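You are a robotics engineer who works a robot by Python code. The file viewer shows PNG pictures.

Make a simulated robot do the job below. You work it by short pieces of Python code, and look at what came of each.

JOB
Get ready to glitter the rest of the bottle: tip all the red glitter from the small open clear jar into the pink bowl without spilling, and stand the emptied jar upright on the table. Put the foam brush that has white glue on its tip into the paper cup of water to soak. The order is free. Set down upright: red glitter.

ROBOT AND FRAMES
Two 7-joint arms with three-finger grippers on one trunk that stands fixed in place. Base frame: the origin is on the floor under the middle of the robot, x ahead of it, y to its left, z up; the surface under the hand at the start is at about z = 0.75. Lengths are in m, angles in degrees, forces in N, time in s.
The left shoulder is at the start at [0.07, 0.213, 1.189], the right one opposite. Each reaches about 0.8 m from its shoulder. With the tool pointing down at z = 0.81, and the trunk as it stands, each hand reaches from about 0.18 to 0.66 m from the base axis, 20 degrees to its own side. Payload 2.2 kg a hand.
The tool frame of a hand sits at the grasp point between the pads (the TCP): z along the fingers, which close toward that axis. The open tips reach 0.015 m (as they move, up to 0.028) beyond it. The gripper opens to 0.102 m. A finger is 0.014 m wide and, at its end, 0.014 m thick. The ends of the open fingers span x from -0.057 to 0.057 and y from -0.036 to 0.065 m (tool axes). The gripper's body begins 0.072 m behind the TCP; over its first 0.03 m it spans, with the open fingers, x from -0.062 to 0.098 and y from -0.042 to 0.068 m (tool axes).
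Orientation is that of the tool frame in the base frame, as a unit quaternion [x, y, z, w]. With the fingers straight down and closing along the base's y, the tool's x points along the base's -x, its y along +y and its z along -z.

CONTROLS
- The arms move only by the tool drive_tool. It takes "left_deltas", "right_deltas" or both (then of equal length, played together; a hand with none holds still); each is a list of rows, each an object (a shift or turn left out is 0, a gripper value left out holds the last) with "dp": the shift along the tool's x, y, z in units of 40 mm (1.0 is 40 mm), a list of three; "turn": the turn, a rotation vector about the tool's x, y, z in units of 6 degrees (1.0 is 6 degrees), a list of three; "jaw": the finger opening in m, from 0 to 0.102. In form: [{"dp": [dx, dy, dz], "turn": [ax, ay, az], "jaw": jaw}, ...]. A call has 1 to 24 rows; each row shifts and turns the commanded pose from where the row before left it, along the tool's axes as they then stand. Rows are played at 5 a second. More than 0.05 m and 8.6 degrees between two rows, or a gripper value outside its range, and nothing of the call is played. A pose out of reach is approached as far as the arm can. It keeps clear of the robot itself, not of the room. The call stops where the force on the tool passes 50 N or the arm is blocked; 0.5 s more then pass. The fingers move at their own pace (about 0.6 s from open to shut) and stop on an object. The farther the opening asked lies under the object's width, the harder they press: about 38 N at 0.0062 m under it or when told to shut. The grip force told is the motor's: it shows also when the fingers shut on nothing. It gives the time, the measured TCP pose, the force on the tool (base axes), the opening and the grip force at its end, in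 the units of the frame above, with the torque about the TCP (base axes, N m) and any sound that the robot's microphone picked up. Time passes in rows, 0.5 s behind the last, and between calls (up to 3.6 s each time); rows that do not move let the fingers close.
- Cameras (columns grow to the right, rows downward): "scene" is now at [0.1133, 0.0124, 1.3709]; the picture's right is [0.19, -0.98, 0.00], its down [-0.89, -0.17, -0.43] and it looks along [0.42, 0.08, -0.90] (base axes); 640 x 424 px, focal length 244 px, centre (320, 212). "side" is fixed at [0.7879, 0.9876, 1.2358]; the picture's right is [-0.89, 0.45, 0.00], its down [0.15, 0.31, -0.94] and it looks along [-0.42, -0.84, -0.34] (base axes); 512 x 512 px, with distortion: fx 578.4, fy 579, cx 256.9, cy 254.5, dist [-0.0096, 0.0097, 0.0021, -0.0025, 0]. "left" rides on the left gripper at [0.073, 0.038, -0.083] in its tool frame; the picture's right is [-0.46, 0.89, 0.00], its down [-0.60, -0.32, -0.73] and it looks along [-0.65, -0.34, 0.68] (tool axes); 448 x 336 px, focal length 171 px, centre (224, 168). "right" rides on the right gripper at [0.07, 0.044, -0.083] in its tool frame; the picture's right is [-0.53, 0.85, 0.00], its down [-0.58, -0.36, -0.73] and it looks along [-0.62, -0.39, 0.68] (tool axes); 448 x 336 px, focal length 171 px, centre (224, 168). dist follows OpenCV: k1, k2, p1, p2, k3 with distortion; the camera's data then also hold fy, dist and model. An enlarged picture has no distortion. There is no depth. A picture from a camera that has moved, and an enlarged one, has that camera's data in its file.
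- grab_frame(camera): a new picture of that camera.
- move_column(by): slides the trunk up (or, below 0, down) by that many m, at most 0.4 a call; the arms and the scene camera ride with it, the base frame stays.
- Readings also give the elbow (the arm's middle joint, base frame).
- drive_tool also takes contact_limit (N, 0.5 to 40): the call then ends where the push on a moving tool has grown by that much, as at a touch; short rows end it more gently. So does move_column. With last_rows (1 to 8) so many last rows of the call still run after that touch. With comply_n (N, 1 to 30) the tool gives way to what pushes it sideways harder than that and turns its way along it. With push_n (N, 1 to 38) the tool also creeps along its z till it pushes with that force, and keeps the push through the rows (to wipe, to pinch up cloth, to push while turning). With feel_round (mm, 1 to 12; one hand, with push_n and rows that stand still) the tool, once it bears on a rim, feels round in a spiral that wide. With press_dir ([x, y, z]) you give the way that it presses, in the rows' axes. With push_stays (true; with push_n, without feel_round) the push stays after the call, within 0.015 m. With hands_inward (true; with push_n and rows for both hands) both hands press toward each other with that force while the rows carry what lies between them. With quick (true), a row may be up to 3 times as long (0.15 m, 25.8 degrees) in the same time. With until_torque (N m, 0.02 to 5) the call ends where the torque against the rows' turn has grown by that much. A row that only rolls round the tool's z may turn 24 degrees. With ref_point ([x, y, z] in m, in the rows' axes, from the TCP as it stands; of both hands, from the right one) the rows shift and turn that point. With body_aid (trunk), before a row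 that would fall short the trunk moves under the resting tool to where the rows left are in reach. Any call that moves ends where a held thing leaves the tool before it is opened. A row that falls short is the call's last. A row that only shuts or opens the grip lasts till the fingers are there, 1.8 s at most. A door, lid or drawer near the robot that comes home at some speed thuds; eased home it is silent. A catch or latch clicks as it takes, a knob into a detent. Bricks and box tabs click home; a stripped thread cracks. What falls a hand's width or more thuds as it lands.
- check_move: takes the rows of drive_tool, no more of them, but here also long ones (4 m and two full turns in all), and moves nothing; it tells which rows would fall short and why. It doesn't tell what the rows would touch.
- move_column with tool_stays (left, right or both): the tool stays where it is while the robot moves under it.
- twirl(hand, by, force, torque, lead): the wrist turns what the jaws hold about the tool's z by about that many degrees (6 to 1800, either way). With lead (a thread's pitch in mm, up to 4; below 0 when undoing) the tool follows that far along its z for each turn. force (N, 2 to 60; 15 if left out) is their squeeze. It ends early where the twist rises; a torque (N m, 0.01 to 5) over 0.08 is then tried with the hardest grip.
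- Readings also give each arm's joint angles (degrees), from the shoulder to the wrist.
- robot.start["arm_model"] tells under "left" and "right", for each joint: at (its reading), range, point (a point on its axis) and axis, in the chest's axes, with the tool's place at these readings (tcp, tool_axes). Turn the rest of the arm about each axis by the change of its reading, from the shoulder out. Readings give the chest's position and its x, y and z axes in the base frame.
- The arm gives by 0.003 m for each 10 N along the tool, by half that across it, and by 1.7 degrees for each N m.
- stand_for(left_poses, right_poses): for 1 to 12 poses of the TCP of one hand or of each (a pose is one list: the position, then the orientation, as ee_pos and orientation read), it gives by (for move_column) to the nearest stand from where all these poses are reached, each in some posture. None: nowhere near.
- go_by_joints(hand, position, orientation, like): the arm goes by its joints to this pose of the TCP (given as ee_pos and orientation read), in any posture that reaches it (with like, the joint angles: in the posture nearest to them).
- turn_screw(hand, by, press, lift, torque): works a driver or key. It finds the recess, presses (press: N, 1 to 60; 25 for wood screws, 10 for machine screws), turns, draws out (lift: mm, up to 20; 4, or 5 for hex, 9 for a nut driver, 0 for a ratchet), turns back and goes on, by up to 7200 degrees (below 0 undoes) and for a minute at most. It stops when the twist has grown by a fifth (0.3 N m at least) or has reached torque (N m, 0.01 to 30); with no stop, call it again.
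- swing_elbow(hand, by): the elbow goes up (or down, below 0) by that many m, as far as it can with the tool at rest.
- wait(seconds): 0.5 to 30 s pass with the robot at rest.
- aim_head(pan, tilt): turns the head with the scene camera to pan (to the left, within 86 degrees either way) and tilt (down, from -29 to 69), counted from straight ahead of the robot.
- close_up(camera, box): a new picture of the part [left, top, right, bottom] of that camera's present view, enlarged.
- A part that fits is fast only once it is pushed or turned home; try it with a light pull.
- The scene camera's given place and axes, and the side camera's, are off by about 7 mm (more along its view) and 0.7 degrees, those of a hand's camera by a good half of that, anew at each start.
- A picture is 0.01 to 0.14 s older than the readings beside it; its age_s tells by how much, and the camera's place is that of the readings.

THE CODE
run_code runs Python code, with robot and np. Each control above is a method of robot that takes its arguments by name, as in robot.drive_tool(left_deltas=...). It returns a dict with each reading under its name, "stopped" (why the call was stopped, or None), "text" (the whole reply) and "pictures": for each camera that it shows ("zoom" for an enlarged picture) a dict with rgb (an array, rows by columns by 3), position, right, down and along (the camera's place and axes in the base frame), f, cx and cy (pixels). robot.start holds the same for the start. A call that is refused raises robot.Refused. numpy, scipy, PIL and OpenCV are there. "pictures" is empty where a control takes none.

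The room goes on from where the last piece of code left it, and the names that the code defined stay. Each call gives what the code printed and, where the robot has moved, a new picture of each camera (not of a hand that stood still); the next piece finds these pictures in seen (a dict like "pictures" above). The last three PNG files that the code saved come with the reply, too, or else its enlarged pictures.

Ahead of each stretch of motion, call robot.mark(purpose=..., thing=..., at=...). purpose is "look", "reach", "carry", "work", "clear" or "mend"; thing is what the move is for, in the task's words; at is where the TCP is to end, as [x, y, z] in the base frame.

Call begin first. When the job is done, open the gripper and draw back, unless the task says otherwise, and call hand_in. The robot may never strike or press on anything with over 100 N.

Request:
begin()

```text
The code runs in /workdir/runs/start0.
t: 0.0
left_ee_pos: [0.3234, 0.4148, 1.0731]
left_orientation: [-0.001, 1.0, 0.0, 0.001]
left_force: [0.2, -0.5, 0.0]
left_torque: [-0.03, 0.02, -0.02]
left_finger_gap: 0.1
left_grip_force: 0.2
left_joint angles: [24.8, 109.4, -17.0, 120.6, 109.6, -88.6, 23.5]
left_elbow: [0.0557, 0.4997, 1.2836]
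right_ee_pos: [0.4774, -0.0048, 1.0735]
right_orientation: [0.0, 1.0, 0.0, 0.0]
right_force: [0.0, 0.1, 1.2]
right_torque: [0.0, 0.0, -0.01]
right_finger_gap: 0.0996
right_grip_force: 0.2
right_joint angles: [103.6, 13.9, -89.9, 84.6, -77.1, 94.5, -108.7]
right_elbow: [0.3599, -0.2593, 1.2582]
trunk travel left (down, up): [-0.727, 0.213]
chest position: [-0.0011, -0.0007, 1.1893]
chest axes: [[1.0, -0.0002, 0.0], [0.0002, 1.0, 0.0], [0.0, 0.0, 1.0]]
head pan, tilt: [11.1, 64.8]
at 0 s; pictures: scene, right, left, side
```

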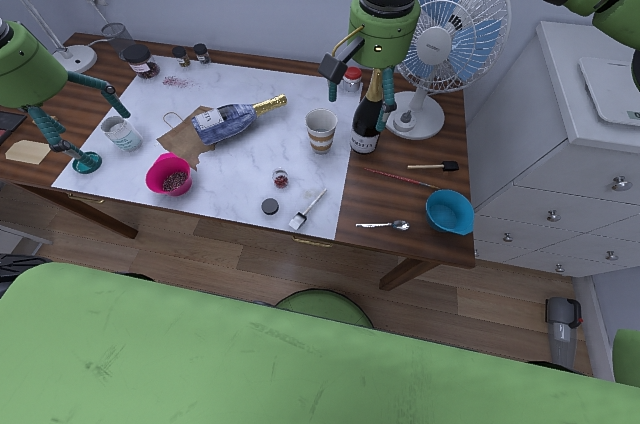

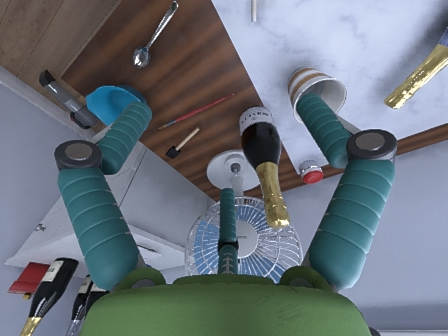

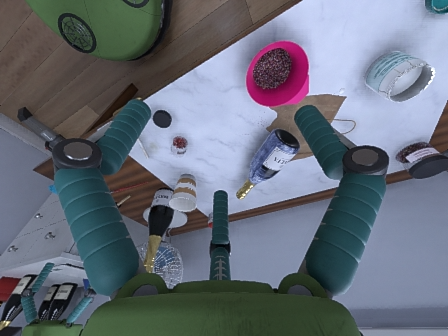

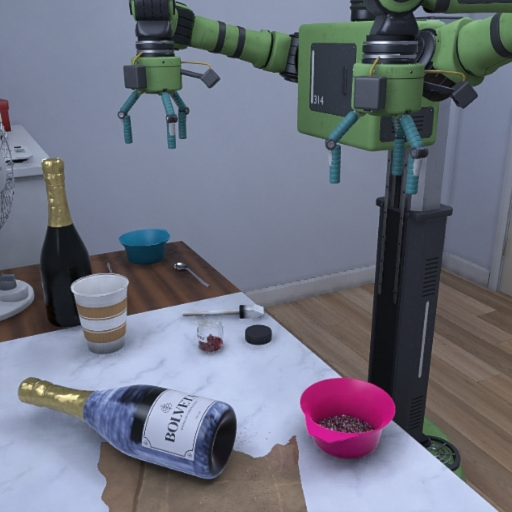

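```python
from PIL import Image
import json
S=robot.start
print(S.keys())
for k,v in S['pictures'].items():
    print(k,{a:b for a,b in v.items() if a!='rgb'})
print(S['arm_model'])
Z={}
def zoom(name,cam,box,save=True):
    r=robot.close_up(camera=cam,box=box)
    p=r['pictures']['zoom']; Z[name]=p
    if save: Image.fromarray(p['rgb']).save(name+'.png')
    print(name,p['rgb'].shape,{a:b for a,b in p.items() if a!='rgb'})
    return p
zoom('s1','scene',[250,155,350,240]);zoom('d1','side',[170,275,290,365]);zoom('s2','scene',[130,135,215,210])
```

```text
dict_keys(['stopped', 'text', 't', 'left_ee_pos', 'left_orientation', 'left_force', 'left_torque', 'left_finger_gap', 'left_grip_force', 'left_joint angles', 'left_elbow', 'right_ee_pos', 'right_orientation', 'right_force', 'right_torque', 'right_finger_gap', 'right_grip_force', 'right_joint angles', 'right_elbow', 'trunk travel left (down, up)', 'chest position', 'chest axes', 'head pan, tilt', 'pictures', 'arm_model'])
scene {'position': array([0.1133, 0.0124, 1.3709]), 'right': array([ 0.192 , -0.9814,  0.    ]), 'down': array([-0.8878, -0.1737, -0.4263]), 'along': array([ 0.4183,  0.0819, -0.9046]), 'f': 244.1, 'cx': 320.0, 'cy': 212.0, 'age_s': 0.05}
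right {'position': array([0.407 , 0.041 , 1.1574]), 'right': array([ 0.5345,  0.8452, -0.0011]), 'down': array([ 0.5778, -0.3644,  0.7303]), 'along': array([ 0.6168, -0.391 , -0.6831]), 'f': 171.1, 'cx': 224.0, 'cy': 168.0, 'age_s': 0.041}
left {'position': array([0.2509, 0.4531, 1.1568]), 'right': array([ 4.625e-01,  8.866e-01, -1.000e-04]), 'down': array([ 0.6043, -0.3151,  0.7318]), 'along': array([ 0.6488, -0.3385, -0.6815]), 'f': 171.1, 'cx': 224.0, 'cy': 168.0, 'age_s': 0.051}
side {'position': array([0.7879, 0.9876, 1.2358]), 'right': array([-0.8941,  0.4479,  0.    ]), 'down': array([ 0.1529,  0.3051, -0.94  ]), 'along': array([-0.421 , -0.8404, -0.3413]), 'f': 578.4, 'cx': 256.9, 'cy': 254.5, 'fy': 579.0, 'dist': array([-0.0096,  0.0097,  0.0021, -0.0025,  0.    ]), 'model': 'radial', 'age_s': 0.118}
{'left': {'at': [24.77, 109.38, -16.96, 120.63, 109.6, -88.58, 23.55], 'range': [[-66.0, 170.0], [-23.0, 147.0], [-147.0, 147.0], [2.0, 144.0], [-164.0, 164.0], [-115.0, 115.0], [-172.0, 172.0]], 'point': [[0.07, 0.1462, 0.0], [0.07, 0.2133, 0.0], [0.0574, 0.2986, 0.0273], [0.0563, 0.5006, 0.0952], [0.149, 0.4899, 0.1028], [0.3227, 0.4147, 0.0983], [0.3228, 0.4147, 0.0433]], 'axis': [[0.0, -1.0, 0.0], [0.908, 0.0, 0.419], [0.139, -0.9434, -0.3013], [0.1133, 0.3174, -0.9415], [-0.9174, 0.3974, 0.0235], [-0.3975, -0.9176, -0.0009], [-0.0015, -0.0003, 1.0]], 'slides': [False, False, False, False, False, False, False], 'tcp': [0.323, 0.4148, -0.1152], 'tool_axes': [[-1.0, -0.0022, -0.0015], [-0.0022, 1.0, 0.0003], [0.0015, 0.0003, -1.0]]}, 'right': {'at': [103.65, 13.86, -89.92, 84.63, -77.09, 94.5, -108.66], 'range': [[-66.0, 170.0], [-23.0, 147.0], [-147.0, 147.0], [2.0, 144.0], [-164.0, 164.0], [-115.0, 115.0], [-172.0, 172.0]], 'point': [[0.07, -0.1462, 0.0], [0.07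, -0.2133, 0.0], [0.1554, -0.235, 0.0207], [0.3612, -0.2576, 0.0707], [0.4161, -0.183, 0.0842], [0.4766, -0.0042, 0.0991], [0.4766, -0.0042, 0.0441]], 'axis': [[0.0, -1.0, 0.0], [0.2359, 0.0, -0.9718], [0.9435, -0.2396, 0.2291], [-0.2362, -0.0013, 0.9717], [0.3198, 0.9442, 0.079], [-0.9472, 0.3208, 0.0002], [0.0, 0.0005, -1.0]], 'slides': [False, False, False, False, False, False, False], 'tcp': [0.4766, -0.0041, -0.1144], 'tool_axes': [[-1.0, 0.0008, 0.0], [0.0008, 1.0, 0.0005], [0.0, 0.0005, -1.0]]}}
s1 (424, 640, 3) {'position': array([0.1133, 0.0124, 1.3709]), 'right': array([ 0.192 , -0.9814,  0.    ]), 'down': array([-0.8878, -0.1737, -0.4263]), 'along': array([ 0.4183,  0.0819, -0.9046]), 'f': 1217.6, 'cx': 419.8, 'cy': 284.3, 'age_s': 0.05}
d1 (512, 512, 3) {'position': array([0.7879, 0.9876, 1.2358]), 'right': array([-0.8941,  0.4479,  0.    ]), 'down': array([ 0.1529,  0.3051, -0.94  ]), 'along': array([-0.421 , -0.8404, -0.3413]), 'f': 2467.9, 'cx': 370.4, 'cy': -23.1, 'age_s': 0.118}
s2 (424, 640, 3) {'position': array([0.1133, 0.0124, 1.3709]), 'right': array([ 0.192 , -0.9814,  0.    ]), 'down': array([-0.8878, -0.1737, -0.4263]), 'along': array([ 0.4183,  0.0819, -0.9046]), 'f': 1379.9, 'cx': 1153.9, 'cy': 435.3, 'age_s': 0.05}
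at 0 s; pictures: s1.png, d1.png, s2.png
```

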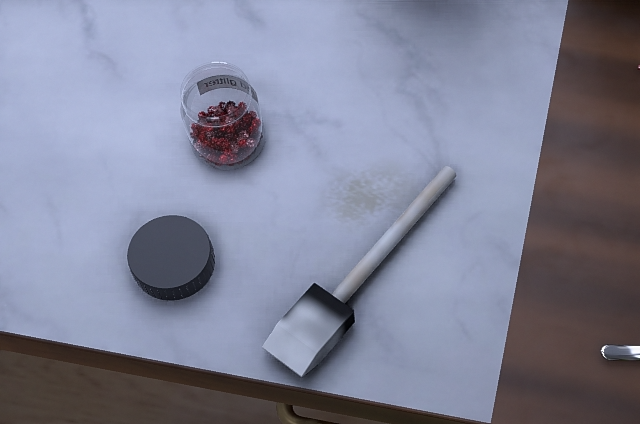

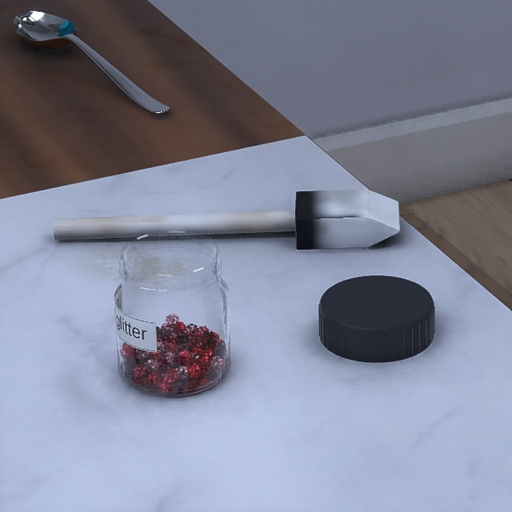

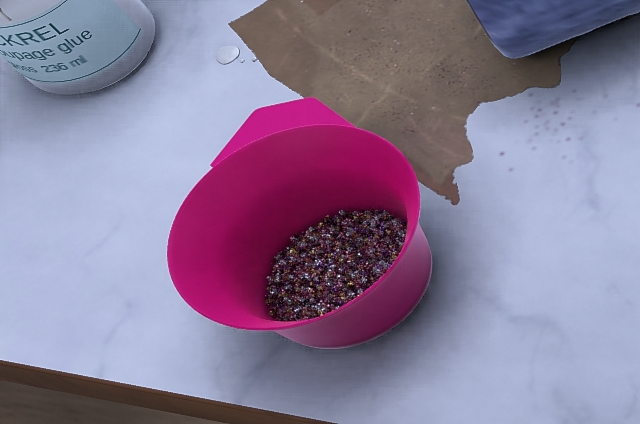

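```python
zoom('s3','scene',[285,60,405,165]);zoom('d2','side',[30,240,160,370]);zoom('d3','side',[285,355,410,480])
```

```text
s3 (424, 640, 3) {'position': array([0.1133, 0.0124, 1.3709]), 'right': array([ 0.192 , -0.9814,  0.    ]), 'down': array([-0.8878, -0.1737, -0.4263]), 'along': array([ 0.4183,  0.0819, -0.9046]), 'f': 985.7, 'cx': 219.0, 'cy': 613.8, 'age_s': 0.05}
d2 (512, 512, 3) {'position': array([0.7879, 0.9876, 1.2358]), 'right': array([-0.8941,  0.4479,  0.    ]), 'down': array([ 0.1529,  0.3051, -0.94  ]), 'along': array([-0.421 , -0.8404, -0.3413]), 'f': 2280.3, 'cx': 893.1, 'cy': 57.8, 'age_s': 0.118}
d3 (512, 512, 3) {'position': array([0.7879, 0.9876, 1.2358]), 'right': array([-0.8941,  0.4479,  0.    ]), 'down': array([ 0.1529,  0.3051, -0.94  ]), 'along': array([-0.421 , -0.8404, -0.3413]), 'f': 2359.7, 'cx': -115.0, 'cy': -408.3, 'age_s': 0.118}
at 0 s; pictures: s3.png, d2.png, d3.png
```

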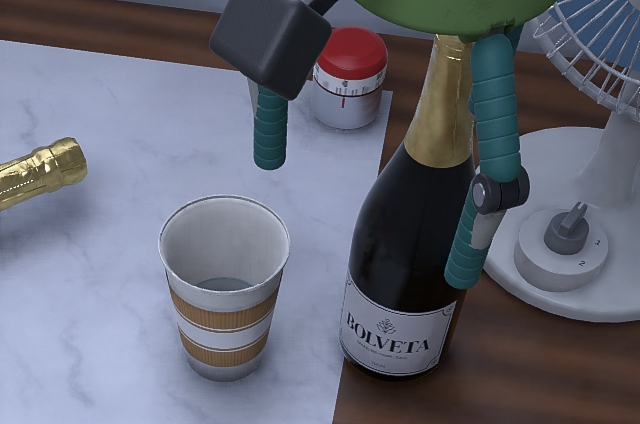

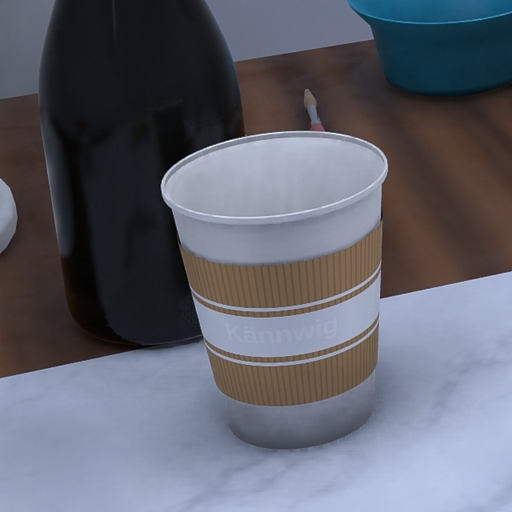

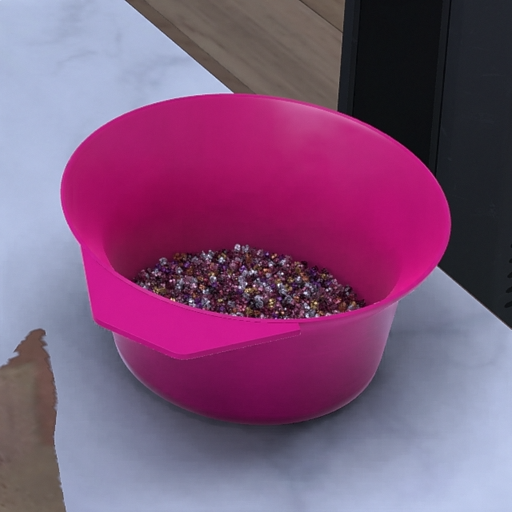

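```python
zoom('l1','left',[120,95,220,170]);zoom('l2','left',[230,30,330,110]);zoom('r1','right',[230,0,360,130])
```

```text
l1 (336, 448, 3) {'position': array([0.2509, 0.4531, 1.1568]), 'right': array([ 4.625e-01,  8.866e-01, -1.000e-04]), 'down': array([ 0.6043, -0.3151,  0.7318]), 'along': array([ 0.6488, -0.3385, -0.6815]), 'f': 766.6, 'cx': 465.9, 'cy': 327.0, 'age_s': 0.051}
l2 (336, 448, 3) {'position': array([0.2509, 0.4531, 1.1568]), 'right': array([ 4.625e-01,  8.866e-01, -1.000e-04]), 'down': array([ 0.6043, -0.3151,  0.7318]), 'along': array([ 0.6488, -0.3385, -0.6815]), 'f': 718.7, 'cx': -11.2, 'cy': 579.6, 'age_s': 0.051}
r1 (336, 448, 3) {'position': array([0.407 , 0.041 , 1.1574]), 'right': array([ 0.5345,  0.8452, -0.0011]), 'down': array([ 0.5778, -0.3644,  0.7303]), 'along': array([ 0.6168, -0.391 , -0.6831]), 'f': 442.3, 'cx': 40.5, 'cy': 434.2, 'age_s': 0.041}
at 0 s; pictures: l1.png, l2.png, r1.png
```

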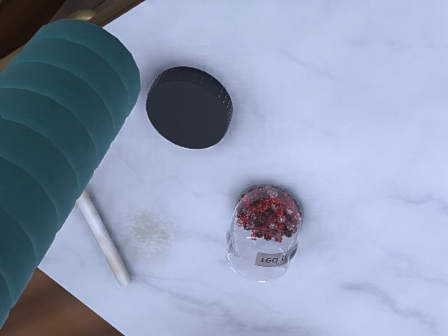

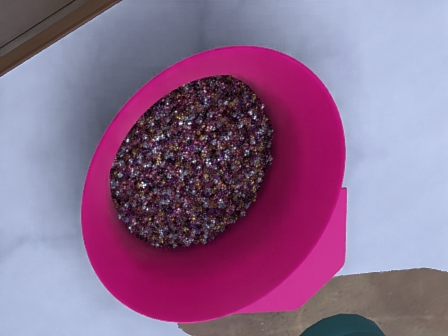

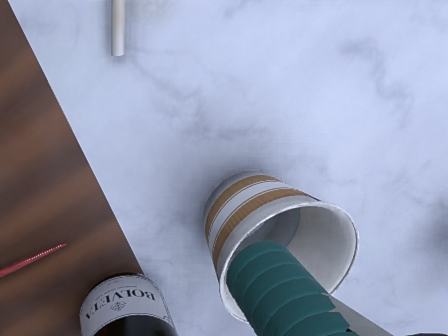

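```python
zoom('s4','scene',[240,60,500,260]);zoom('s5','scene',[50,30,310,230]);zoom('d4','side',[0,130,320,450])
```

```text
s4 (424, 640, 3) {'position': array([0.1133, 0.0124, 1.3709]), 'right': array([ 0.192 , -0.9814,  0.    ]), 'down': array([-0.8878, -0.1737, -0.4263]), 'along': array([ 0.4183,  0.0819, -0.9046]), 'f': 517.5, 'cx': 214.0, 'cy': 322.2, 'age_s': 0.05}
s5 (424, 640, 3) {'position': array([0.1133, 0.0124, 1.3709]), 'right': array([ 0.192 , -0.9814,  0.    ]), 'down': array([-0.8878, -0.1737, -0.4263]), 'along': array([ 0.4183,  0.0819, -0.9046]), 'f': 517.5, 'cx': 616.8, 'cy': 385.8, 'age_s': 0.05}
d4 (512, 512, 3) {'position': array([0.7879, 0.9876, 1.2358]), 'right': array([-0.8941,  0.4479,  0.    ]), 'down': array([ 0.1529,  0.3051, -0.94  ]), 'along': array([-0.421 , -0.8404, -0.3413]), 'f': 925.6, 'cx': 410.6, 'cy': 199.5, 'age_s': 0.118}
at 0 s; pictures: s4.png, s5.png, d4.png
```

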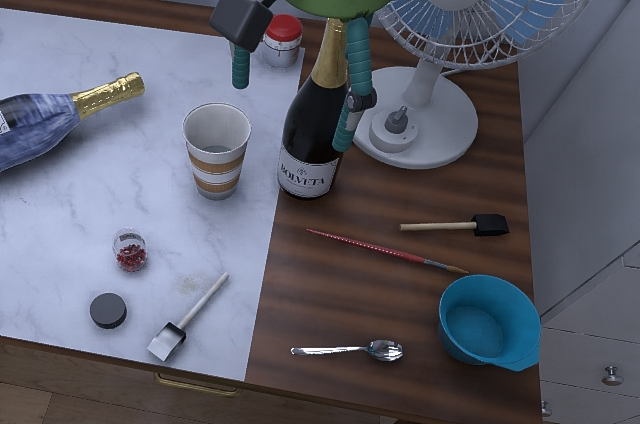

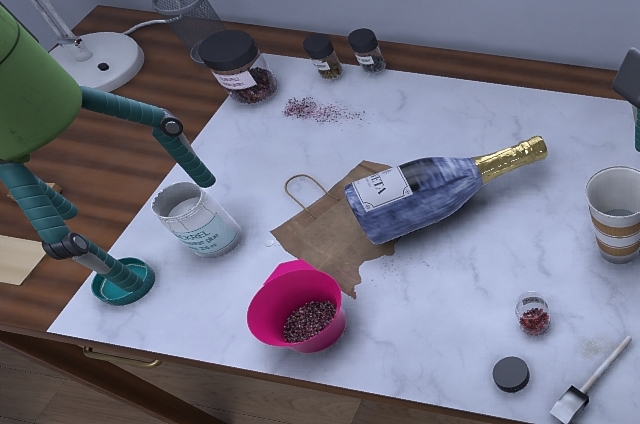

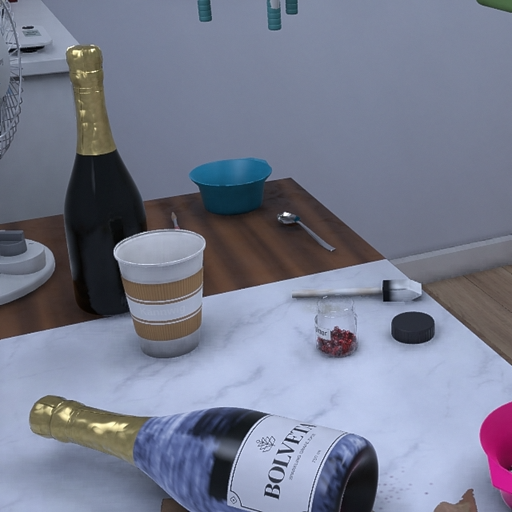

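```python
from scipy.spatial.transform import Rotation as Rot
from scipy.optimize import least_squares
np.set_printoptions(precision=4,suppress=True)
camof=lambda n:{'s':'scene','d':'side','l':'left','r':'right'}[n[0]]
cams=['scene','side','left','right']
corr={c:np.zeros(6) for c in cams}
def camM(p,c=None):
    M=np.array([p['right'],p['down'],p['along']]).T; o=np.array(p['position'])
    if c is not None:
        M=Rot.from_rotvec(c[3:]).as_matrix()@M; o=o+c[:3]
    return o,M
def proj(p,X,c=None):
    o,M=camM(p,c); q=(np.array(X)-o)@M
    return np.stack([p['cx']+p['f']*q[...,0]/q[...,2],p['cy']+p['f']*q[...,1]/q[...,2]],-1)
def ray(p,uv,c=None):
    o,M=camM(p,c); d=M@np.array([(uv[0]-p['cx'])/p['f'],(uv[1]-p['cy'])/p['f'],1]); return o,d/np.linalg.norm(d)
def onz(p,uv,z,c=None):
    o,d=ray(p,uv,c); return o+d*(z-o[2])/d[2]
def tri(obs,use=True):
    A=np.zeros((3,3));b=np.zeros(3);L=[]
    for n,uv in obs.items():
        o,d=ray(Z[n],uv,corr[camof(n)] if use else None);P=np.eye(3)-np.outer(d,d);A+=P;b+=P@o;L.append((P,o))
    X=np.linalg.solve(A,b); return X,[np.linalg.norm(P@(X-o)) for P,o in L]
F={'hend':{'s1':(450,171),'d1':(55,229),'l1':(126,281),'r1':(118,54)},
'lid':{'s1':(169,252),'d1':(376,302),'l1':(187,113)},
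'mat':{'s1':(491,422),'d1':(306,135)},
'red':{'s4':(306,230),'r1':(67,244)},
'cup':{'s3':(225,244),'d2':(275,175),'r1':(288,261)},
'b1':{'s2':(313,97),'d3':(96,321),'l2':(300,309)},
'b2':{'s2':(256,110),'d3':(184,356),'l2':(345,261)},
'b3':{'s2':(211,165),'d3':(300,329),'l2':(347,188)},
'jar':{'s1':(216,95),'d1':(170,255),'l1':(259,253)}}
for k,o in F.items(): print(k,*tri(o,False))
def BA(F):
    keys=list(F); X0=np.array([tri(F[k],False)[0] for k in keys])
    def res(x):
        C=x[:24].reshape(4,6);X=x[24:].reshape(-1,3);r=[]
        for i,c in enumerate(cams):
            s=1 if i<2 else .55
            r+=list(C[i,:3]/(0.005*s))+list(C[i,3:]/(np.radians(.45)*s))
        for j,k in enumerate(keys):
            for n,uv in F[k].items():
                r+=list((proj(Z[n],X[j],C[cams.index(camof(n))])-uv)/1.5)
        return np.array(r)
    s=least_squares(res,np.r_[np.zeros(24),X0.ravel()])
    for i,c in enumerate(cams): corr[c]=s.x[6*i:6*i+6]; print(c,corr[c][:3],np.degrees(corr[c][3:]))
    print(s.cost)
    for k,o in F.items(): print(k,*[np.array(a) for a in tri(o)])
BA(F)
zoom('d5','side',[100,40,230,170]);zoom('d6','side',[310,50,480,220]);zoom('s6','scene',[300,0,440,140])
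```

```text
hend [0.4724 0.0627 0.7636] [np.float64(0.00382295333283422), np.float64(0.0061832019795242665), np.float64(0.0029415249336874017), np.float64(0.00129522480887474)]
lid [0.3863 0.2034 0.7748] [np.float64(0.004610074511312705), np.float64(0.006270420800998379), np.float64(0.002179239401360748)]
mat [0.3282 0.0128 0.7629] [np.float64(0.005316492558765397), np.float64(0.005316492558765511)]
red [ 0.5701 -0.0338  0.751 ] [np.float64(7.810395395109811e-05), np.float64(7.810395395101022e-05)]
cup [0.6219 0.1069 0.8679] [np.float64(0.0008290406905013863), np.float64(0.008156257182676895), np.float64(0.007672332581568376)]
b1 [0.4782 0.5139 0.8103] [np.float64(0.004384736358647444), np.float64(0.004449349297623483), np.float64(0.0022930542787020325)]
b2 [0.4641 0.5377 0.8102] [np.float64(0.004482242600604945), np.float64(0.004410291281797248), np.float64(0.002952591453412834)]
b3 [0.4287 0.543  0.8112] [np.float64(0.004738132911079798), np.float64(0.0042584722250034535), np.float64(0.002333069298862182)]
jar [0.4697 0.1947 0.8082] [np.float64(0.004205316381145117), np.float64(0.007792358920103188), np.float64(0.004035357384806046)]
scene [ 0.0046 -0.0002 -0.0065] [-0.3512  0.0145  0.1865]
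side [-0.0041  0.0019 -0.0064] [ 0.3629 -0.1818  0.0442]
left [-0.0013  0.0016  0.0001] [ 0.1526  0.0449 -0.0193]
right [ 0.0011 -0.0021  0.0038] [ 0.0935 -0.0467 -0.2961]
16.895836586394264
hend [0.4744 0.0615 0.7537] [0.0002 0.0012 0.0007 0.0008]
lid [0.3873 0.2025 0.7639] [0.0006 0.0005 0.0006]
mat [0.3299 0.0124 0.7494] [0.0003 0.0003]
red [ 0.5747 -0.037   0.7453] [0.0009 0.0009]
cup [0.6256 0.1073 0.8592] [0.0016 0.0004 0.0019]
b1 [0.4803 0.5167 0.8003] [0.0003 0.0002 0.0005]
b2 [0.4662 0.5409 0.8002] [0.0004 0.     0.0004]
b3 [0.4307 0.5463 0.8008] [0.0002 0.0001 0.0001]
jar [0.4711 0.1941 0.7984] [0.0007 0.0014 0.001 ]
d5 (512, 512, 3) {'position': array([0.7879, 0.9876, 1.2358]), 'right': array([-0.8941,  0.4479,  0.    ]), 'down': array([ 0.1529,  0.3051, -0.94  ]), 'along': array([-0.421 , -0.8404, -0.3413]), 'f': 2269.0, 'cx': 616.1, 'cy': 843.3, 'age_s': 0.118}
d6 (512, 512, 3) {'position': array([0.7879, 0.9876, 1.2358]), 'right': array([-0.8941,  0.4479,  0.    ]), 'down': array([ 0.1529,  0.3051, -0.94  ]), 'along': array([-0.421 , -0.8404, -0.3413]), 'f': 1726.3, 'cx': -158.7, 'cy': 614.3, 'age_s': 0.118}
s6 (424, 640, 3) {'position': array([0.1133, 0.0124, 1.3709]), 'right': array([ 0.192 , -0.9814,  0.    ]), 'down': array([-0.8878, -0.1737, -0.4263]), 'along': array([ 0.4183,  0.0819, -0.9046]), 'f': 739.3, 'cx': 168.6, 'cy': 642.1, 'age_s': 0.05}
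at 0 s; pictures: d5.png, d6.png, s6.png
```

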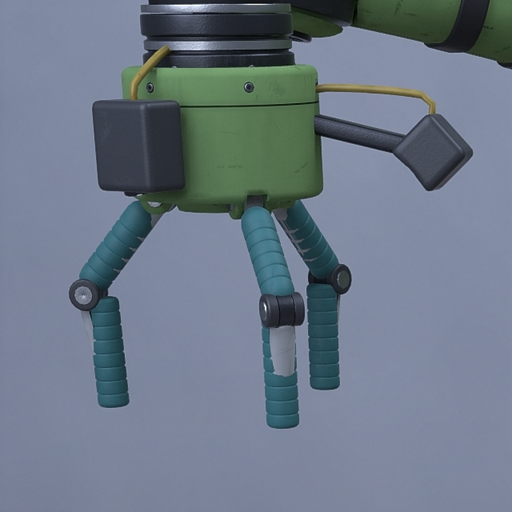

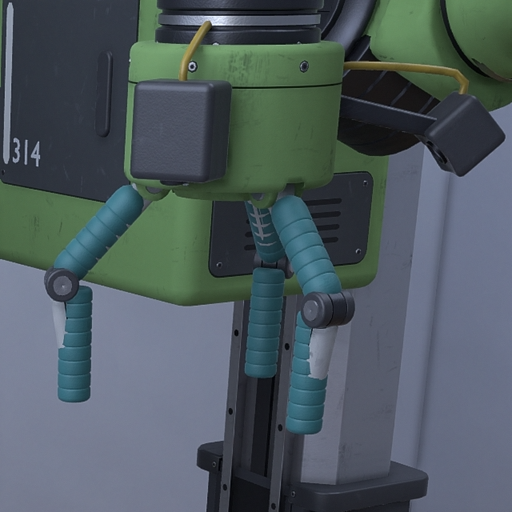

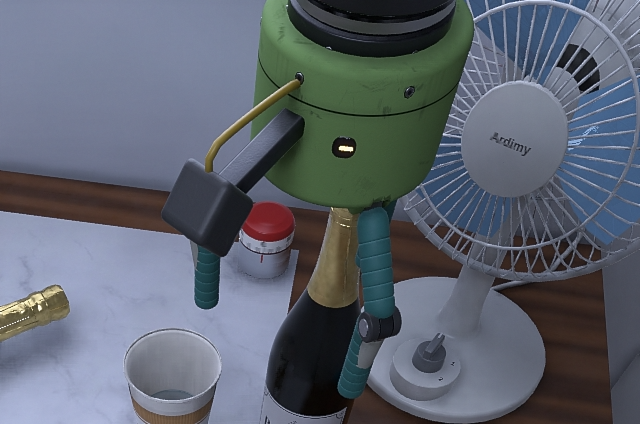

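```python
def tips(pos,q,gap,zt=0.0155):
    R=Rot.from_quat(q).as_matrix(); r=gap/2+0.007
    return [np.array(pos)+R@np.array([r*np.cos(a),r*np.sin(a),zt]) for a in np.radians([90,-30,210])]
tR=tips(S['right_ee_pos'],S['right_orientation'],0.1);tL=tips(S['left_ee_pos'],S['left_orientation'],0.1)
K=[('d5',(284,426),tR[0]),('d5',(325,388),tR[1]),('d5',(114,405),tR[2]),('s6',(207,302),tR[0]),('s6',(350,391),tR[1]),
('d6',(305,431),tL[0]),('d6',(261,375),tL[1]),('d6',(74,399),tL[2])]
for n,uv,X in K: print(n,uv,proj(Z[n],X),proj(Z[n],X,corr[camof(n)]))
zoom('d7','side',[180,305,240,365]);zoom('s7','scene',[255,160,309,196]);zoom('l3','left',[160,128,204,161])
```

```text
d5 (284, 426) [288.0047 458.5991] [278.055  427.2133]
d5 (325, 388) [328.789  420.5879] [319.9281 390.3109]
d5 (114, 405) [122.4569 436.806 ] [112.5073 406.0314]
s6 (207, 302) [220.5948 310.4321] [218.6574 305.7208]
s6 (350, 391) [357.9929 393.672 ] [358.0698 391.3418]
d6 (305, 431) [302.6145 461.9173] [294.4832 434.2039]
d6 (261, 375) [260.429  405.9659] [253.4044 379.8161]
d6 (74, 399) [ 78.5755 429.0969] [ 70.2425 402.2504]
d7 (512, 512, 3) {'position': array([0.7879, 0.9876, 1.2358]), 'right': array([-0.8941,  0.4479,  0.    ]), 'down': array([ 0.1529,  0.3051, -0.94  ]), 'along': array([-0.421 , -0.8404, -0.3413]), 'f': 4939.1, 'cx': 655.6, 'cy': -430.3, 'age_s': 0.118}
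s7 (424, 640, 3) {'position': array([0.1133, 0.0124, 1.3709]), 'right': array([ 0.192 , -0.9814,  0.    ]), 'down': array([-0.8878, -0.1737, -0.4263]), 'along': array([ 0.4183,  0.0819, -0.9046]), 'f': 2874.9, 'cx': 767.6, 'cy': 612.4, 'age_s': 0.05}
l3 (336, 448, 3) {'position': array([0.2509, 0.4531, 1.1568]), 'right': array([ 0.4625,  0.8866, -0.0001]), 'down': array([ 0.6043, -0.3151,  0.7318]), 'along': array([ 0.6488, -0.3385, -0.6815]), 'f': 1742.3, 'cx': 651.6, 'cy': 407.3, 'age_s': 0.051}
at 0 s; pictures: d7.png, s7.png, l3.png
```

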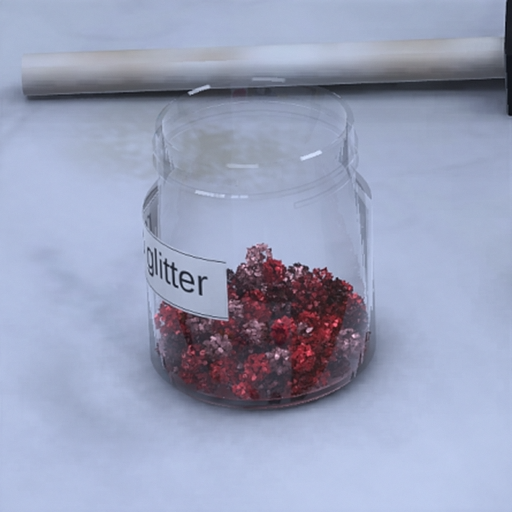

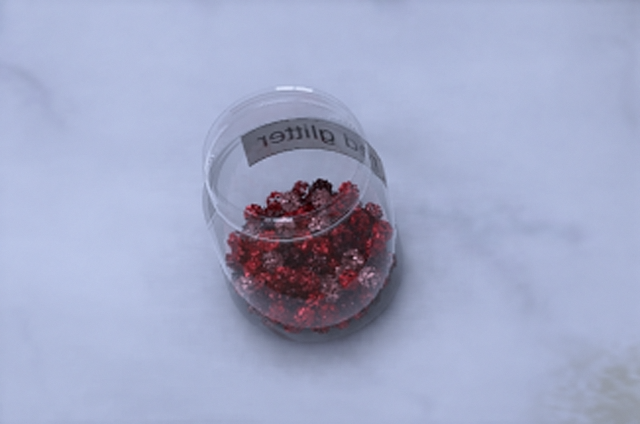

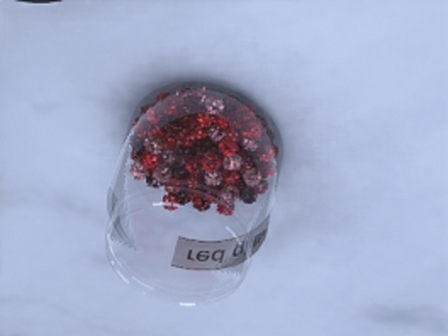

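```python
F['jar']={'s7':(286,153),'d7':(254,135),'l3':(179,246)}
F['lab1']={'s7':(242,137),'d7':(226,263),'l3':(171,267)}
F['lab2']={'s7':(249,168),'d7':(229,320),'l3':(177,236)}
def BA(F,K):
    keys=list(F); X0=np.array([tri(F[k],False)[0] for k in keys])
    def res(x):
        C=x[:24].reshape(4,6);X=x[24:].reshape(-1,3);r=[]
        for i,c in enumerate(cams):
            s=1 if i<2 else .55
            r+=list(C[i,:3]/(0.005*s))+list(C[i,3:]/(np.radians(.45)*s))
        for j,k in enumerate(keys):
            for n,uv in F[k].items():
                sig=max(1.5,0.0006*Z[n]['f']/np.linalg.norm(X[j]-Z[n]['position']))*(2 if k=='cup' else 1)
                r+=list((proj(Z[n],X[j],C[cams.index(camof(n))])-uv)/sig)
        for n,uv,P in K: r+=list((proj(Z[n],P,C[cams.index(camof(n))])-uv)/3)
        return np.array(r)
    s=least_squares(res,np.r_[np.zeros(24),X0.ravel()])
    for i,c in enumerate(cams): corr[c]=s.x[6*i:6*i+6]; print(c,corr[c][:3],np.degrees(corr[c][3:]))
    print(s.cost)
    for k,o in F.items(): print(k,*[np.array(a) for a in tri(o)])
    for n,uv,X in K: print(n,proj(Z[n],X,corr[camof(n)])-uv)
BA(F,K)
def circ(c,r,n=720):
    t=np.linspace(0,2*np.pi,n); return np.array(c)+np.c_[r*np.cos(t),r*np.sin(t),0*t]
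def fitcirc(obs,x0):
    def res(x):
        r=[]
        for n,pts in obs.items():
            for uv in pts:
                P=onz(Z[n],uv,x[2],corr[camof(n)]); r.append(np.hypot(*(P[:2]-x[:2]))-x[3])
        return np.array(r)
    s=least_squares(res,x0); return s.x,np.abs(s.fun).max()
print('bowl',fitcirc({'s2':[(167,255),(421,200),(320,124),(260,330),(211,167),(370,289)],'d3':[(61,195),(451,222),(235,94),(280,321)],'l2':[(81,215),(346,150),(245,45),(185,321)]},[.42,.47,.8,.055]))
print('cup',fitcirc({'s3':[(159,243),(291,243),(225,194),(225,294)],'d2':[(161,187),(388,165),(295,131),(250,222)],'r1':[(359,240),(218,282),(300,199)]},[.62,.1,.86,.04]))
print('jarmouth',fitcirc({'s7':[(204,160),(368,148),(288,87),(282,221)],'d7':[(155,130),(355,128),(255,85),(250,170)],'l3':[(112,245),(185,304),(247,246)]},[.47,.19,.8,.018]))
print('jarbot',fitcirc({'s7':[(315,342),(398,272),(245,314)],'d7':[(151,355),(376,345),(262,409),(200,399),(330,392)],'l3':[(195,83),(278,150),(140,108)]},[.47,.19,.75,.02]))
```

```text
scene [ 0.0075 -0.0102 -0.0085] [ 0.2785 -0.0113  0.3266]
side [-0.0126 -0.0038 -0.0023] [ 0.4671 -0.8951  0.3427]
left [ 0.0141  0.0051 -0.0133] [ 0.1318  0.5815 -0.0576]
right [ 0.0038 -0.0011  0.0017] [ 0.0598 -0.2043 -0.205 ]
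811.8221128099382
hend [0.4798 0.0632 0.7491] [0.0037 0.0062 0.0088 0.0012]
lid [0.3935 0.2052 0.761 ] [0.0041 0.0053 0.0068]
mat [0.3336 0.0093 0.7478] [0.0004 0.0004]
red [ 0.5819 -0.0384  0.7368] [0.0003 0.0003]
cup [0.6265 0.1056 0.8611] [0.0031 0.0009 0.0036]
b1 [0.4821 0.5154 0.8032] [0.001  0.0009 0.0016]
b2 [0.4681 0.539  0.8034] [0.001  0.0005 0.0014]
b3 [0.4333 0.5444 0.8041] [0.0005 0.0003 0.0005]
jar [0.4777 0.1971 0.7962] [0.0042 0.0054 0.0072]
lab1 [0.4853 0.2028 0.787 ] [0.0044 0.0066 0.0084]
lab2 [0.4849 0.2027 0.7747] [0.0048 0.0067 0.0087]
d5 [-4.3798  0.8782]
d5 [-2.3695  0.1077]
d5 [-0.2235  1.433 ]
s6 [0.984  3.8626]
s6 [-2.5045 -0.1245]
d6 [-4.2787  2.4677]
d6 [-1.2833  1.8529]
d6 [-0.2052  3.0066]
bowl (array([0.4098, 0.4883, 0.8041, 0.0582]), np.float64(0.004327106016466714))
cup (array([0.6278, 0.1048, 0.8616, 0.0456]), np.float64(0.0026207892505392544))
jarmouth (array([0.4761, 0.1949, 0.8014, 0.0188]), np.float64(0.012158909987446974))
jarbot (array([0.4763, 0.1963, 0.7564, 0.0246]), np.float64(0.005072353514153149))
at 0 s; pictures: none, as the robot has not moved
```

```python
del F['lab1']['l3'],F['lab2']['l3']
F['jar']={'s7':(286,153),'d7':(254,128),'l3':(179,252)}
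BA(F,K)
bowl=fitcirc({'s2':[(167,255),(421,200),(320,124),(260,330),(211,167),(370,289)],'d3':[(61,195),(451,222),(235,94),(280,321)],'l2':[(81,215),(346,150),(245,45),(185,321)]},[.42,.47,.8,.055])
cup=fitcirc({'s3':[(159,243),(291,243),(225,194),(225,294)],'d2':[(161,187),(388,165),(295,131),(250,222)],'r1':[(359,240),(218,282),(300,199)]},[.62,.1,.86,.04])
jm=fitcirc({'s7':[(204,160),(368,148),(288,87),(282,221)],'d7':[(155,130),(355,128),(255,85),(250,170)],'l3':[(112,245),(185,304),(247,246)]},[.47,.19,.8,.018])
jb=fitcirc({'s7':[(315,342),(398,272),(245,314)],'d7':[(151,355),(376,345),(262,409),(200,399),(330,392)],'l3':[(195,83),(278,150),(140,108)]},[.47,.19,.75,.02])
print(bowl,cup,jm,jb,sep='\n')
from PIL import ImageDraw
def overlay(n,curves,fn=None,p=None,c=None,scale=1):
    if p is None: p=Z[n]; c=corr[camof(n)]
    im=Image.fromarray(p['rgb']).resize((p['rgb'].shape[1]*scale,p['rgb'].shape[0]*scale),Image.LANCZOS);d=ImageDraw.Draw(im)
    for C in curves:
        uv=proj(p,np.atleast_2d(C),c)*scale
        for u in uv: d.ellipse([u[0]-1,u[1]-1,u[0]+1,u[1]+1],fill=(255,255,0))
    im.save(fn or n+'_o.png')
for n in ['d7','s7','l3']: overlay(n,[circ(jm[0][:3],jm[0][3],30),circ(jb[0][:3],jb[0][3],30)])
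```

```text
scene [ 0.0048 -0.0048 -0.007 ] [-0.2919  0.0273  0.0917]
side [-0.0026 -0.0007 -0.0069] [ 0.34   -0.3466  0.0034]
left [ 0.0007 -0.0004 -0.0021] [ 0.1221  0.0561 -0.1847]
right [ 0.0016 -0.0041  0.0017] [-0.1376 -0.0844 -0.1771]
13.879513443407825
hend [0.4756 0.0576 0.7513] [0.0003 0.0006 0.0003 0.0002]
lid [0.3888 0.199  0.7614] [0.0006 0.0007 0.0001]
mat [0.3309 0.008  0.7469] [0. 0.]
red [ 0.5767 -0.0414  0.7414] [0.0003 0.0003]
cup [0.6266 0.1034 0.8576] [0.0024 0.0011 0.0032]
b1 [0.4823 0.5137 0.7986] [0.0003 0.0001 0.0003]
b2 [0.4682 0.5379 0.7985] [0.0004 0.0001 0.0005]
b3 [0.4326 0.5434 0.7991] [0.0002 0.0002 0.0001]
jar [0.474  0.1904 0.798 ] [0.     0.0002 0.0002]
lab1 [0.4874 0.2078 0.7803] [0.0001 0.0001]
lab2 [0.487  0.2078 0.7679] [0.0001 0.0001]
d5 [-1.3334 -0.5556]
d5 [-0.9459  0.3958]
d5 [ 2.4927 -0.2751]
s6 [3.3423 2.0515]
s6 [-0.5626 -1.6912]
d6 [-2.9829  0.0328]
d6 [-1.1988  1.6509]
d6 [2.5767 0.6532]
(array([0.4087, 0.4867, 0.7999, 0.0592]), np.float64(0.0006570786578607227))
(array([0.6281, 0.1026, 0.8582, 0.0461]), np.float64(0.0018934876065923173))
(array([0.4741, 0.1905, 0.7981, 0.0188]), np.float64(0.001030974801698479))
(array([0.4736, 0.19  , 0.7486, 0.0211]), np.float64(0.0015523931581837083))
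at 0 s; pictures: d7_o.png, s7_o.png, l3_o.png
```

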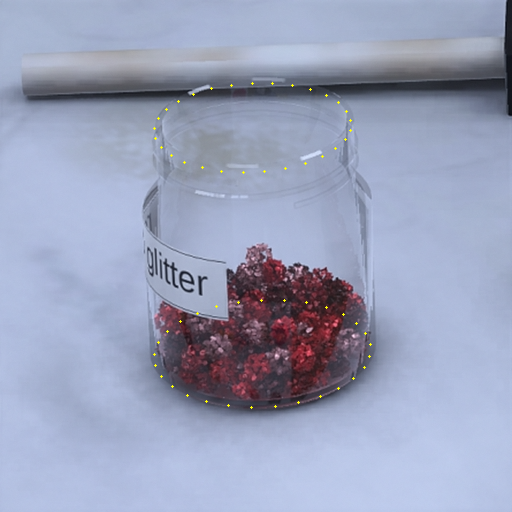

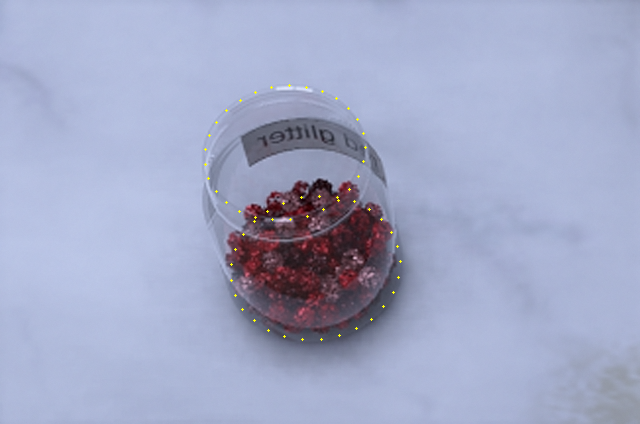

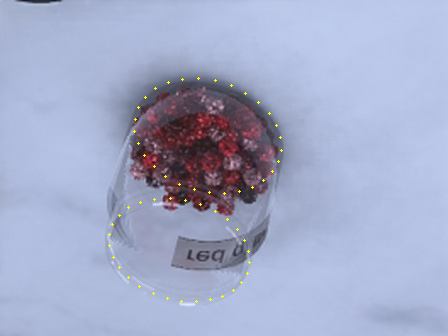

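```python
for k,o in {'neck':{'s1':(340,295),'d1':(295,221)},'tipR':{'s1':(303,377),'d1':(398,202)},'tipL':{'s1':(262,347),'d1':(400,232)},
 'backL':{'s1':(314,283),'d1':(296,221)},'backR':{'s1':(353,308),'d1':(296,191)},
 'lyingtop':{'s5':(544,147),'d4':(38,415)},'foil':{'s3':(441,150),'d4':(97,150)},'top':{'d4':(85,50),'s6':(345,140)}}.items(): print(k,*tri(o))
Z['r0']=S['pictures']['right'];Z['l0']=S['pictures']['left'];Z['s0']=S['pictures']['scene']
print('bottle top',tri({'d4':(85,48),'r0':(279,224)}))
print('edge',[onz(Z['s0'],uv,.747,corr['scene']) for uv in [(53,186),(335,241),(473,266)]])
print('glue jar',onz(Z['s5'],(210,232),.747,corr['scene']),'lying base',onz(Z['s5'],(360,213),.79,corr['scene']))
AM=S['arm_model']
def fk(h,q,chest=None,all=False):
    m=AM[h];R=np.eye(3);t=np.zeros(3);pts=[]
    for i in range(7):
        p=np.array(m['point'][i]);a=np.array(m['axis'][i]);a=a/np.linalg.norm(a)
        pts.append(R@p+t)
        Ri=Rot.from_rotvec(a*np.radians(q[i]-m['at'][i])).as_matrix()
        t=R@(p-Ri@p)+t;R=R@Ri
    c=np.array(S['chest position'] if chest is None else chest)
    P=R@np.array(m['tcp'])+t+c; RR=R@np.array(m['tool_axes']).T
    return (P,RR,np.array(pts)+c) if all else (P,RR)
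def ik(h,P,R,q0,chest=None,w=0.002):
    rg=np.array(AM[h]['range']);q0=np.clip(q0,rg[:,0]+1.1,rg[:,1]-1.1)
    def res(q):
        p,r=fk(h,q,chest); return np.r_[(p-P)*100,Rot.from_matrix(r@R.T).as_rotvec()*20,(q-q0)*w]
    s=least_squares(res,q0,bounds=(rg[:,0]+1,rg[:,1]-1)); return s.x,np.linalg.norm(s.fun[:6])
print(fk('left',S['left_joint angles'],all=True))
zoom('s8','scene',[278,182,342,236]);zoom('d8','side',[178,270,270,362])
```

```text
neck [0.3826 0.1027 0.7547] [np.float64(0.0018137472490946792), np.float64(0.001813747249094727)]
tipR [0.3335 0.1102 0.7557] [np.float64(0.00045228278516344314), np.float64(0.00045228278516344026)]
tipL [0.346  0.1361 0.7552] [np.float64(0.0002956861990943306), np.float64(0.00029568619909417564)]
backL [0.3861 0.1164 0.7608] [np.float64(0.000279571826651343), np.float64(0.00027957182665135777)]
backR [0.3749 0.092  0.7623] [np.float64(0.0001546443581682682), np.float64(0.00015464435816843364)]
lyingtop [0.768  0.2494 0.7877] [np.float64(0.0001900035094892706), np.float64(0.00019000350948905956)]
foil [ 0.6601 -0.029   0.929 ] [np.float64(0.0006399156706187307), np.float64(0.0006399156706189617)]
top [ 0.6634 -0.0099  1.0451] [np.float64(0.00381883076476774), np.float64(0.0038188307647676724)]
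bottle top (array([ 0.6601, -0.0253,  1.0429]), [np.float64(0.0021601450258352264), np.float64(0.002160145025835235)])
edge [array([0.3324, 0.8418, 0.747 ]), array([0.3274, 0.0054, 0.747 ]), array([ 0.3303, -0.3492,  0.747 ])]
glue jar [0.5353 0.7184 0.747 ] lying base [0.5814 0.4753 0.79  ]
(array([0.3218, 0.4144, 1.0742]), array([[-1.    , -0.0022,  0.0012],
       [-0.0022,  1.    ,  0.0006],
       [-0.0012,  0.0006, -1.    ]]), array([[0.0689, 0.1455, 1.1893],
       [0.0689, 0.2126, 1.1893],
       [0.0563, 0.2979, 1.2166],
       [0.0551, 0.4999, 1.2846],
       [0.1478, 0.4893, 1.2922],
       [0.3216, 0.4142, 1.2877],
       [0.3217, 0.4142, 1.2327]]))
s8 (424, 640, 3) {'position': array([0.1133, 0.0124, 1.3709]), 'right': array([ 0.192 , -0.9814,  0.    ]), 'down': array([-0.8878, -0.1737, -0.4263]), 'along': array([ 0.4183,  0.0819, -0.9046]), 'f': 1916.6, 'cx': 398.5, 'cy': 235.6, 'age_s': 0.05}
d8 (512, 512, 3) {'position': array([0.7879, 0.9876, 1.2358]), 'right': array([-0.8941,  0.4479,  0.    ]), 'down': array([ 0.1529,  0.3051, -0.94  ]), 'along': array([-0.421 , -0.8404, -0.3413]), 'f': 3221.8, 'cx': 438.9, 'cy': -85.9, 'age_s': 0.118}
at 0 s; pictures: s8.png, d8.png
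```

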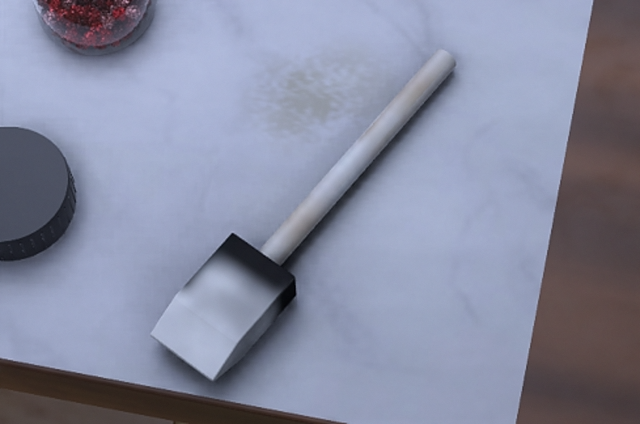

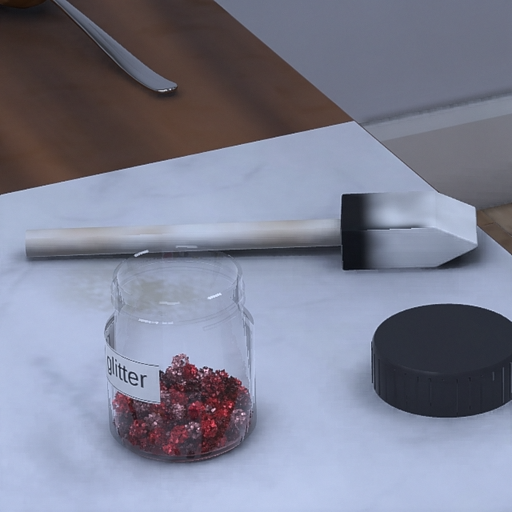

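```python
from scipy.spatial.transform import Slerp
TZ=0.747
JAR=np.array([0.4738,0.1903,TZ]); BOWL=np.array([0.4087,0.4867,0.80]); CUP=np.array([0.628,0.1026,0.858])
def Rside(head,pitch,roll=0):
    h,p=np.radians([head,pitch])
    z=np.array([np.cos(h)*np.cos(p),np.sin(h)*np.cos(p),-np.sin(p)]);x=np.array([-np.sin(h),np.cos(h),0]);y=np.cross(z,x)
    return np.array([x,y,z]).T@Rot.from_euler('z',roll,degrees=True).as_matrix()
PIN=np.array([0,-0.0168,0.010]);HP=0.025
def rows_from(P0,R0,poses):
    rows=[];P,R=np.array(P0),R0
    for w in poses:
        r={'dp':[float(a) for a in R.T@(w[0]-P)/0.04],'turn':[float(a) for a in np.degrees(Rot.from_matrix(R.T@w[1]).as_rotvec())/6]}
        if len(w)>2 and w[2] is not None: r['jaw']=float(w[2])
        rows.append(r);P,R=w[0],w[1]
    return rows
def slerp(R0,R1,t): return R0@Rot.from_rotvec(t*Rot.from_matrix(R0.T@R1).as_rotvec()).as_matrix()
def lin(a,b,n): return [(a[0]+(b[0]-a[0])*t,slerp(a[1],b[1],t)) for t in np.arange(1,n+1)/n]
def pose(r,h): return np.array(r[h+'_ee_pos']),Rot.from_quat(r[h+'_orientation']).as_matrix()
L0=pose(S,'left')
for hg,hp in [(0,20),(-20,0),(-40,0),(-40,-20),(-20,30)]:
    Rg=Rside(hg,20);Pg=JAR+[0,0,HP]-Rg@PIN
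    q=np.array(S['left_joint angles']);print(hg,hp,'turn',np.degrees(Rot.from_matrix(L0[1].T@Rg).magnitude()))
    key=[(Pg,Rg),(BOWL+[0,0,.06],Rside(hp,20,20)),(BOWL+[0,0,.05],Rside(hp,18,100)),(BOWL+[0,0,.05],Rside(hp,5,170))]
    a=L0
    for k in key:
        for w in lin(a,k,8): q,e=ik('left',w[0],w[1],q)
        a=k;print('  ',q.round(0),round(e,3),fk('left',q,all=True)[2][[3,5]].round(2).tolist())
    print(robot.check_move(left_deltas=rows_from(*L0,key))['text'])
```

```text
0 20 turn 109.2319697850849
   [-65. 146.   8. 129. -16. -55.  62.] 12.304 [[0.31, 0.38, 1.27], [0.31, 0.26, 1.01]]
   [-65.  98.  -0. 115. -42. -63.  36.] 0.271 [[0.12, 0.51, 1.18], [0.22, 0.42, 0.94]]
   [-65.  96.  -0. 114. -45. -62. -44.] 1.324 [[0.11, 0.51, 1.18], [0.22, 0.43, 0.93]]
   [ -65.   91.   -0.  112.  -57.  -64. -111.] 4.05 [[0.08, 0.51, 1.16], [0.2, 0.44, 0.92]]
left hand would fall short: row 1, 2, 3, 4 (row 1: joint 4 at its end (1 is at the shoulder); short by 0.249 m and 70.0 degrees; another posture of the arm reaches the last pose; with body_aid the robot looks for a place from which the rows are in reach)
-20 0 turn 123.97753155381554
   [ 12.  55. -63. 107. -55. -31.  15.] 0.001 [[0.12, 0.44, 1.0], [0.28, 0.26, 0.86]]
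   [ -1.  93. -62. 105. -76. -45.  53.] 0.0 [[0.08, 0.52, 1.18], [0.21, 0.49, 0.93]]
   [ -2.  90. -62. 102. -79. -47. -26.] 0.0 [[0.08, 0.51, 1.17], [0.21, 0.49, 0.92]]
   [ -2.  82. -63.  93. -88. -60. -92.] 0.0 [[0.08, 0.51, 1.12], [0.2, 0.49, 0.87]]
left hand would fall short: row 1 (row 1: joint 4 at its end (1 is at the shoulder); short by 0.259 m and 82.0 degrees; another posture of the arm reaches the last pose; with body_aid the robot looks for a place from which the rows are in reach)
-40 0 turn 139.51848634273978
   [ -0.  51. -36.  98. -42.   8. -10.] 0.002 [[0.09, 0.43, 0.98], [0.32, 0.32, 0.86]]
   [-46.  50.  23. 105. -42.   3. -15.] 0.0 [[-0.05, 0.45, 1.04], [0.21, 0.49, 0.93]]
   [-37.  37.  27. 102. -76.  15. -73.] 0.001 [[-0.05, 0.4, 0.99], [0.21, 0.49, 0.92]]
   [ -20.   13.   42.   93.  -71.   40. -169.] 0.0 [[-0.01, 0.3, 0.91], [0.2, 0.49, 0.87]]
left hand would fall short: row 1 (row 1: joint 4 at its end (1 is at the shoulder); short by 0.251 m and 90.0 degrees; another posture of the arm reaches the last pose; with body_aid the robot looks for a place from which the rows are in reach)
-40 -20 turn 139.51848634273978
   [ -0.  51. -36.  98. -42.   8. -10.] 0.002 [[0.09, 0.43, 0.98], [0.32, 0.32, 0.86]]
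   [-40.  54.  24.  89. -34.  33. -27.] 0.0 [[-0.02, 0.46, 1.04], [0.22, 0.56, 0.93]]
   [-29.  40.  30.  86. -57.  45. -97.] 0.0 [[-0.02, 0.42, 0.98], [0.22, 0.56, 0.92]]
   [  -4.   17.   56.   76.  -82.   77. -171.] 0.01 [[0.07, 0.32, 0.91], [0.21, 0.56, 0.87]]
left hand would fall short: row 1 (row 1: joint 4 at its end (1 is at the shoulder); short by 0.251 m and 90.0 degrees; another posture of the arm reaches the last pose; with body_aid the robot looks for a place from which the rows are in reach)
-20 30 turn 123.97753155381554
   [ 12.  55. -63. 107. -55. -31.  15.] 0.001 [[0.12, 0.44, 1.0], [0.28, 0.26, 0.86]]
   [  3.  84. -58. 117. -33. -67.  19.] 0.0 [[0.09, 0.51, 1.14], [0.23, 0.39, 0.93]]
   [  7.  82. -64. 115. -36. -68. -59.] 0.0 [[0.09, 0.51, 1.12], [0.23, 0.39, 0.92]]
   [  10.   75.  -72.  106.  -51.  -79. -122.] 0.0 [[0.1, 0.5, 1.09], [0.22, 0.38, 0.87]]
left hand would fall short: row 1 (row 1: joint 4 at its end (1 is at the shoulder); short by 0.259 m and 82.0 degrees; another posture of the arm reaches the last pose; with body_aid the robot looks for a place from which the rows are in reach)
at 0 s; pictures: scene, side
```

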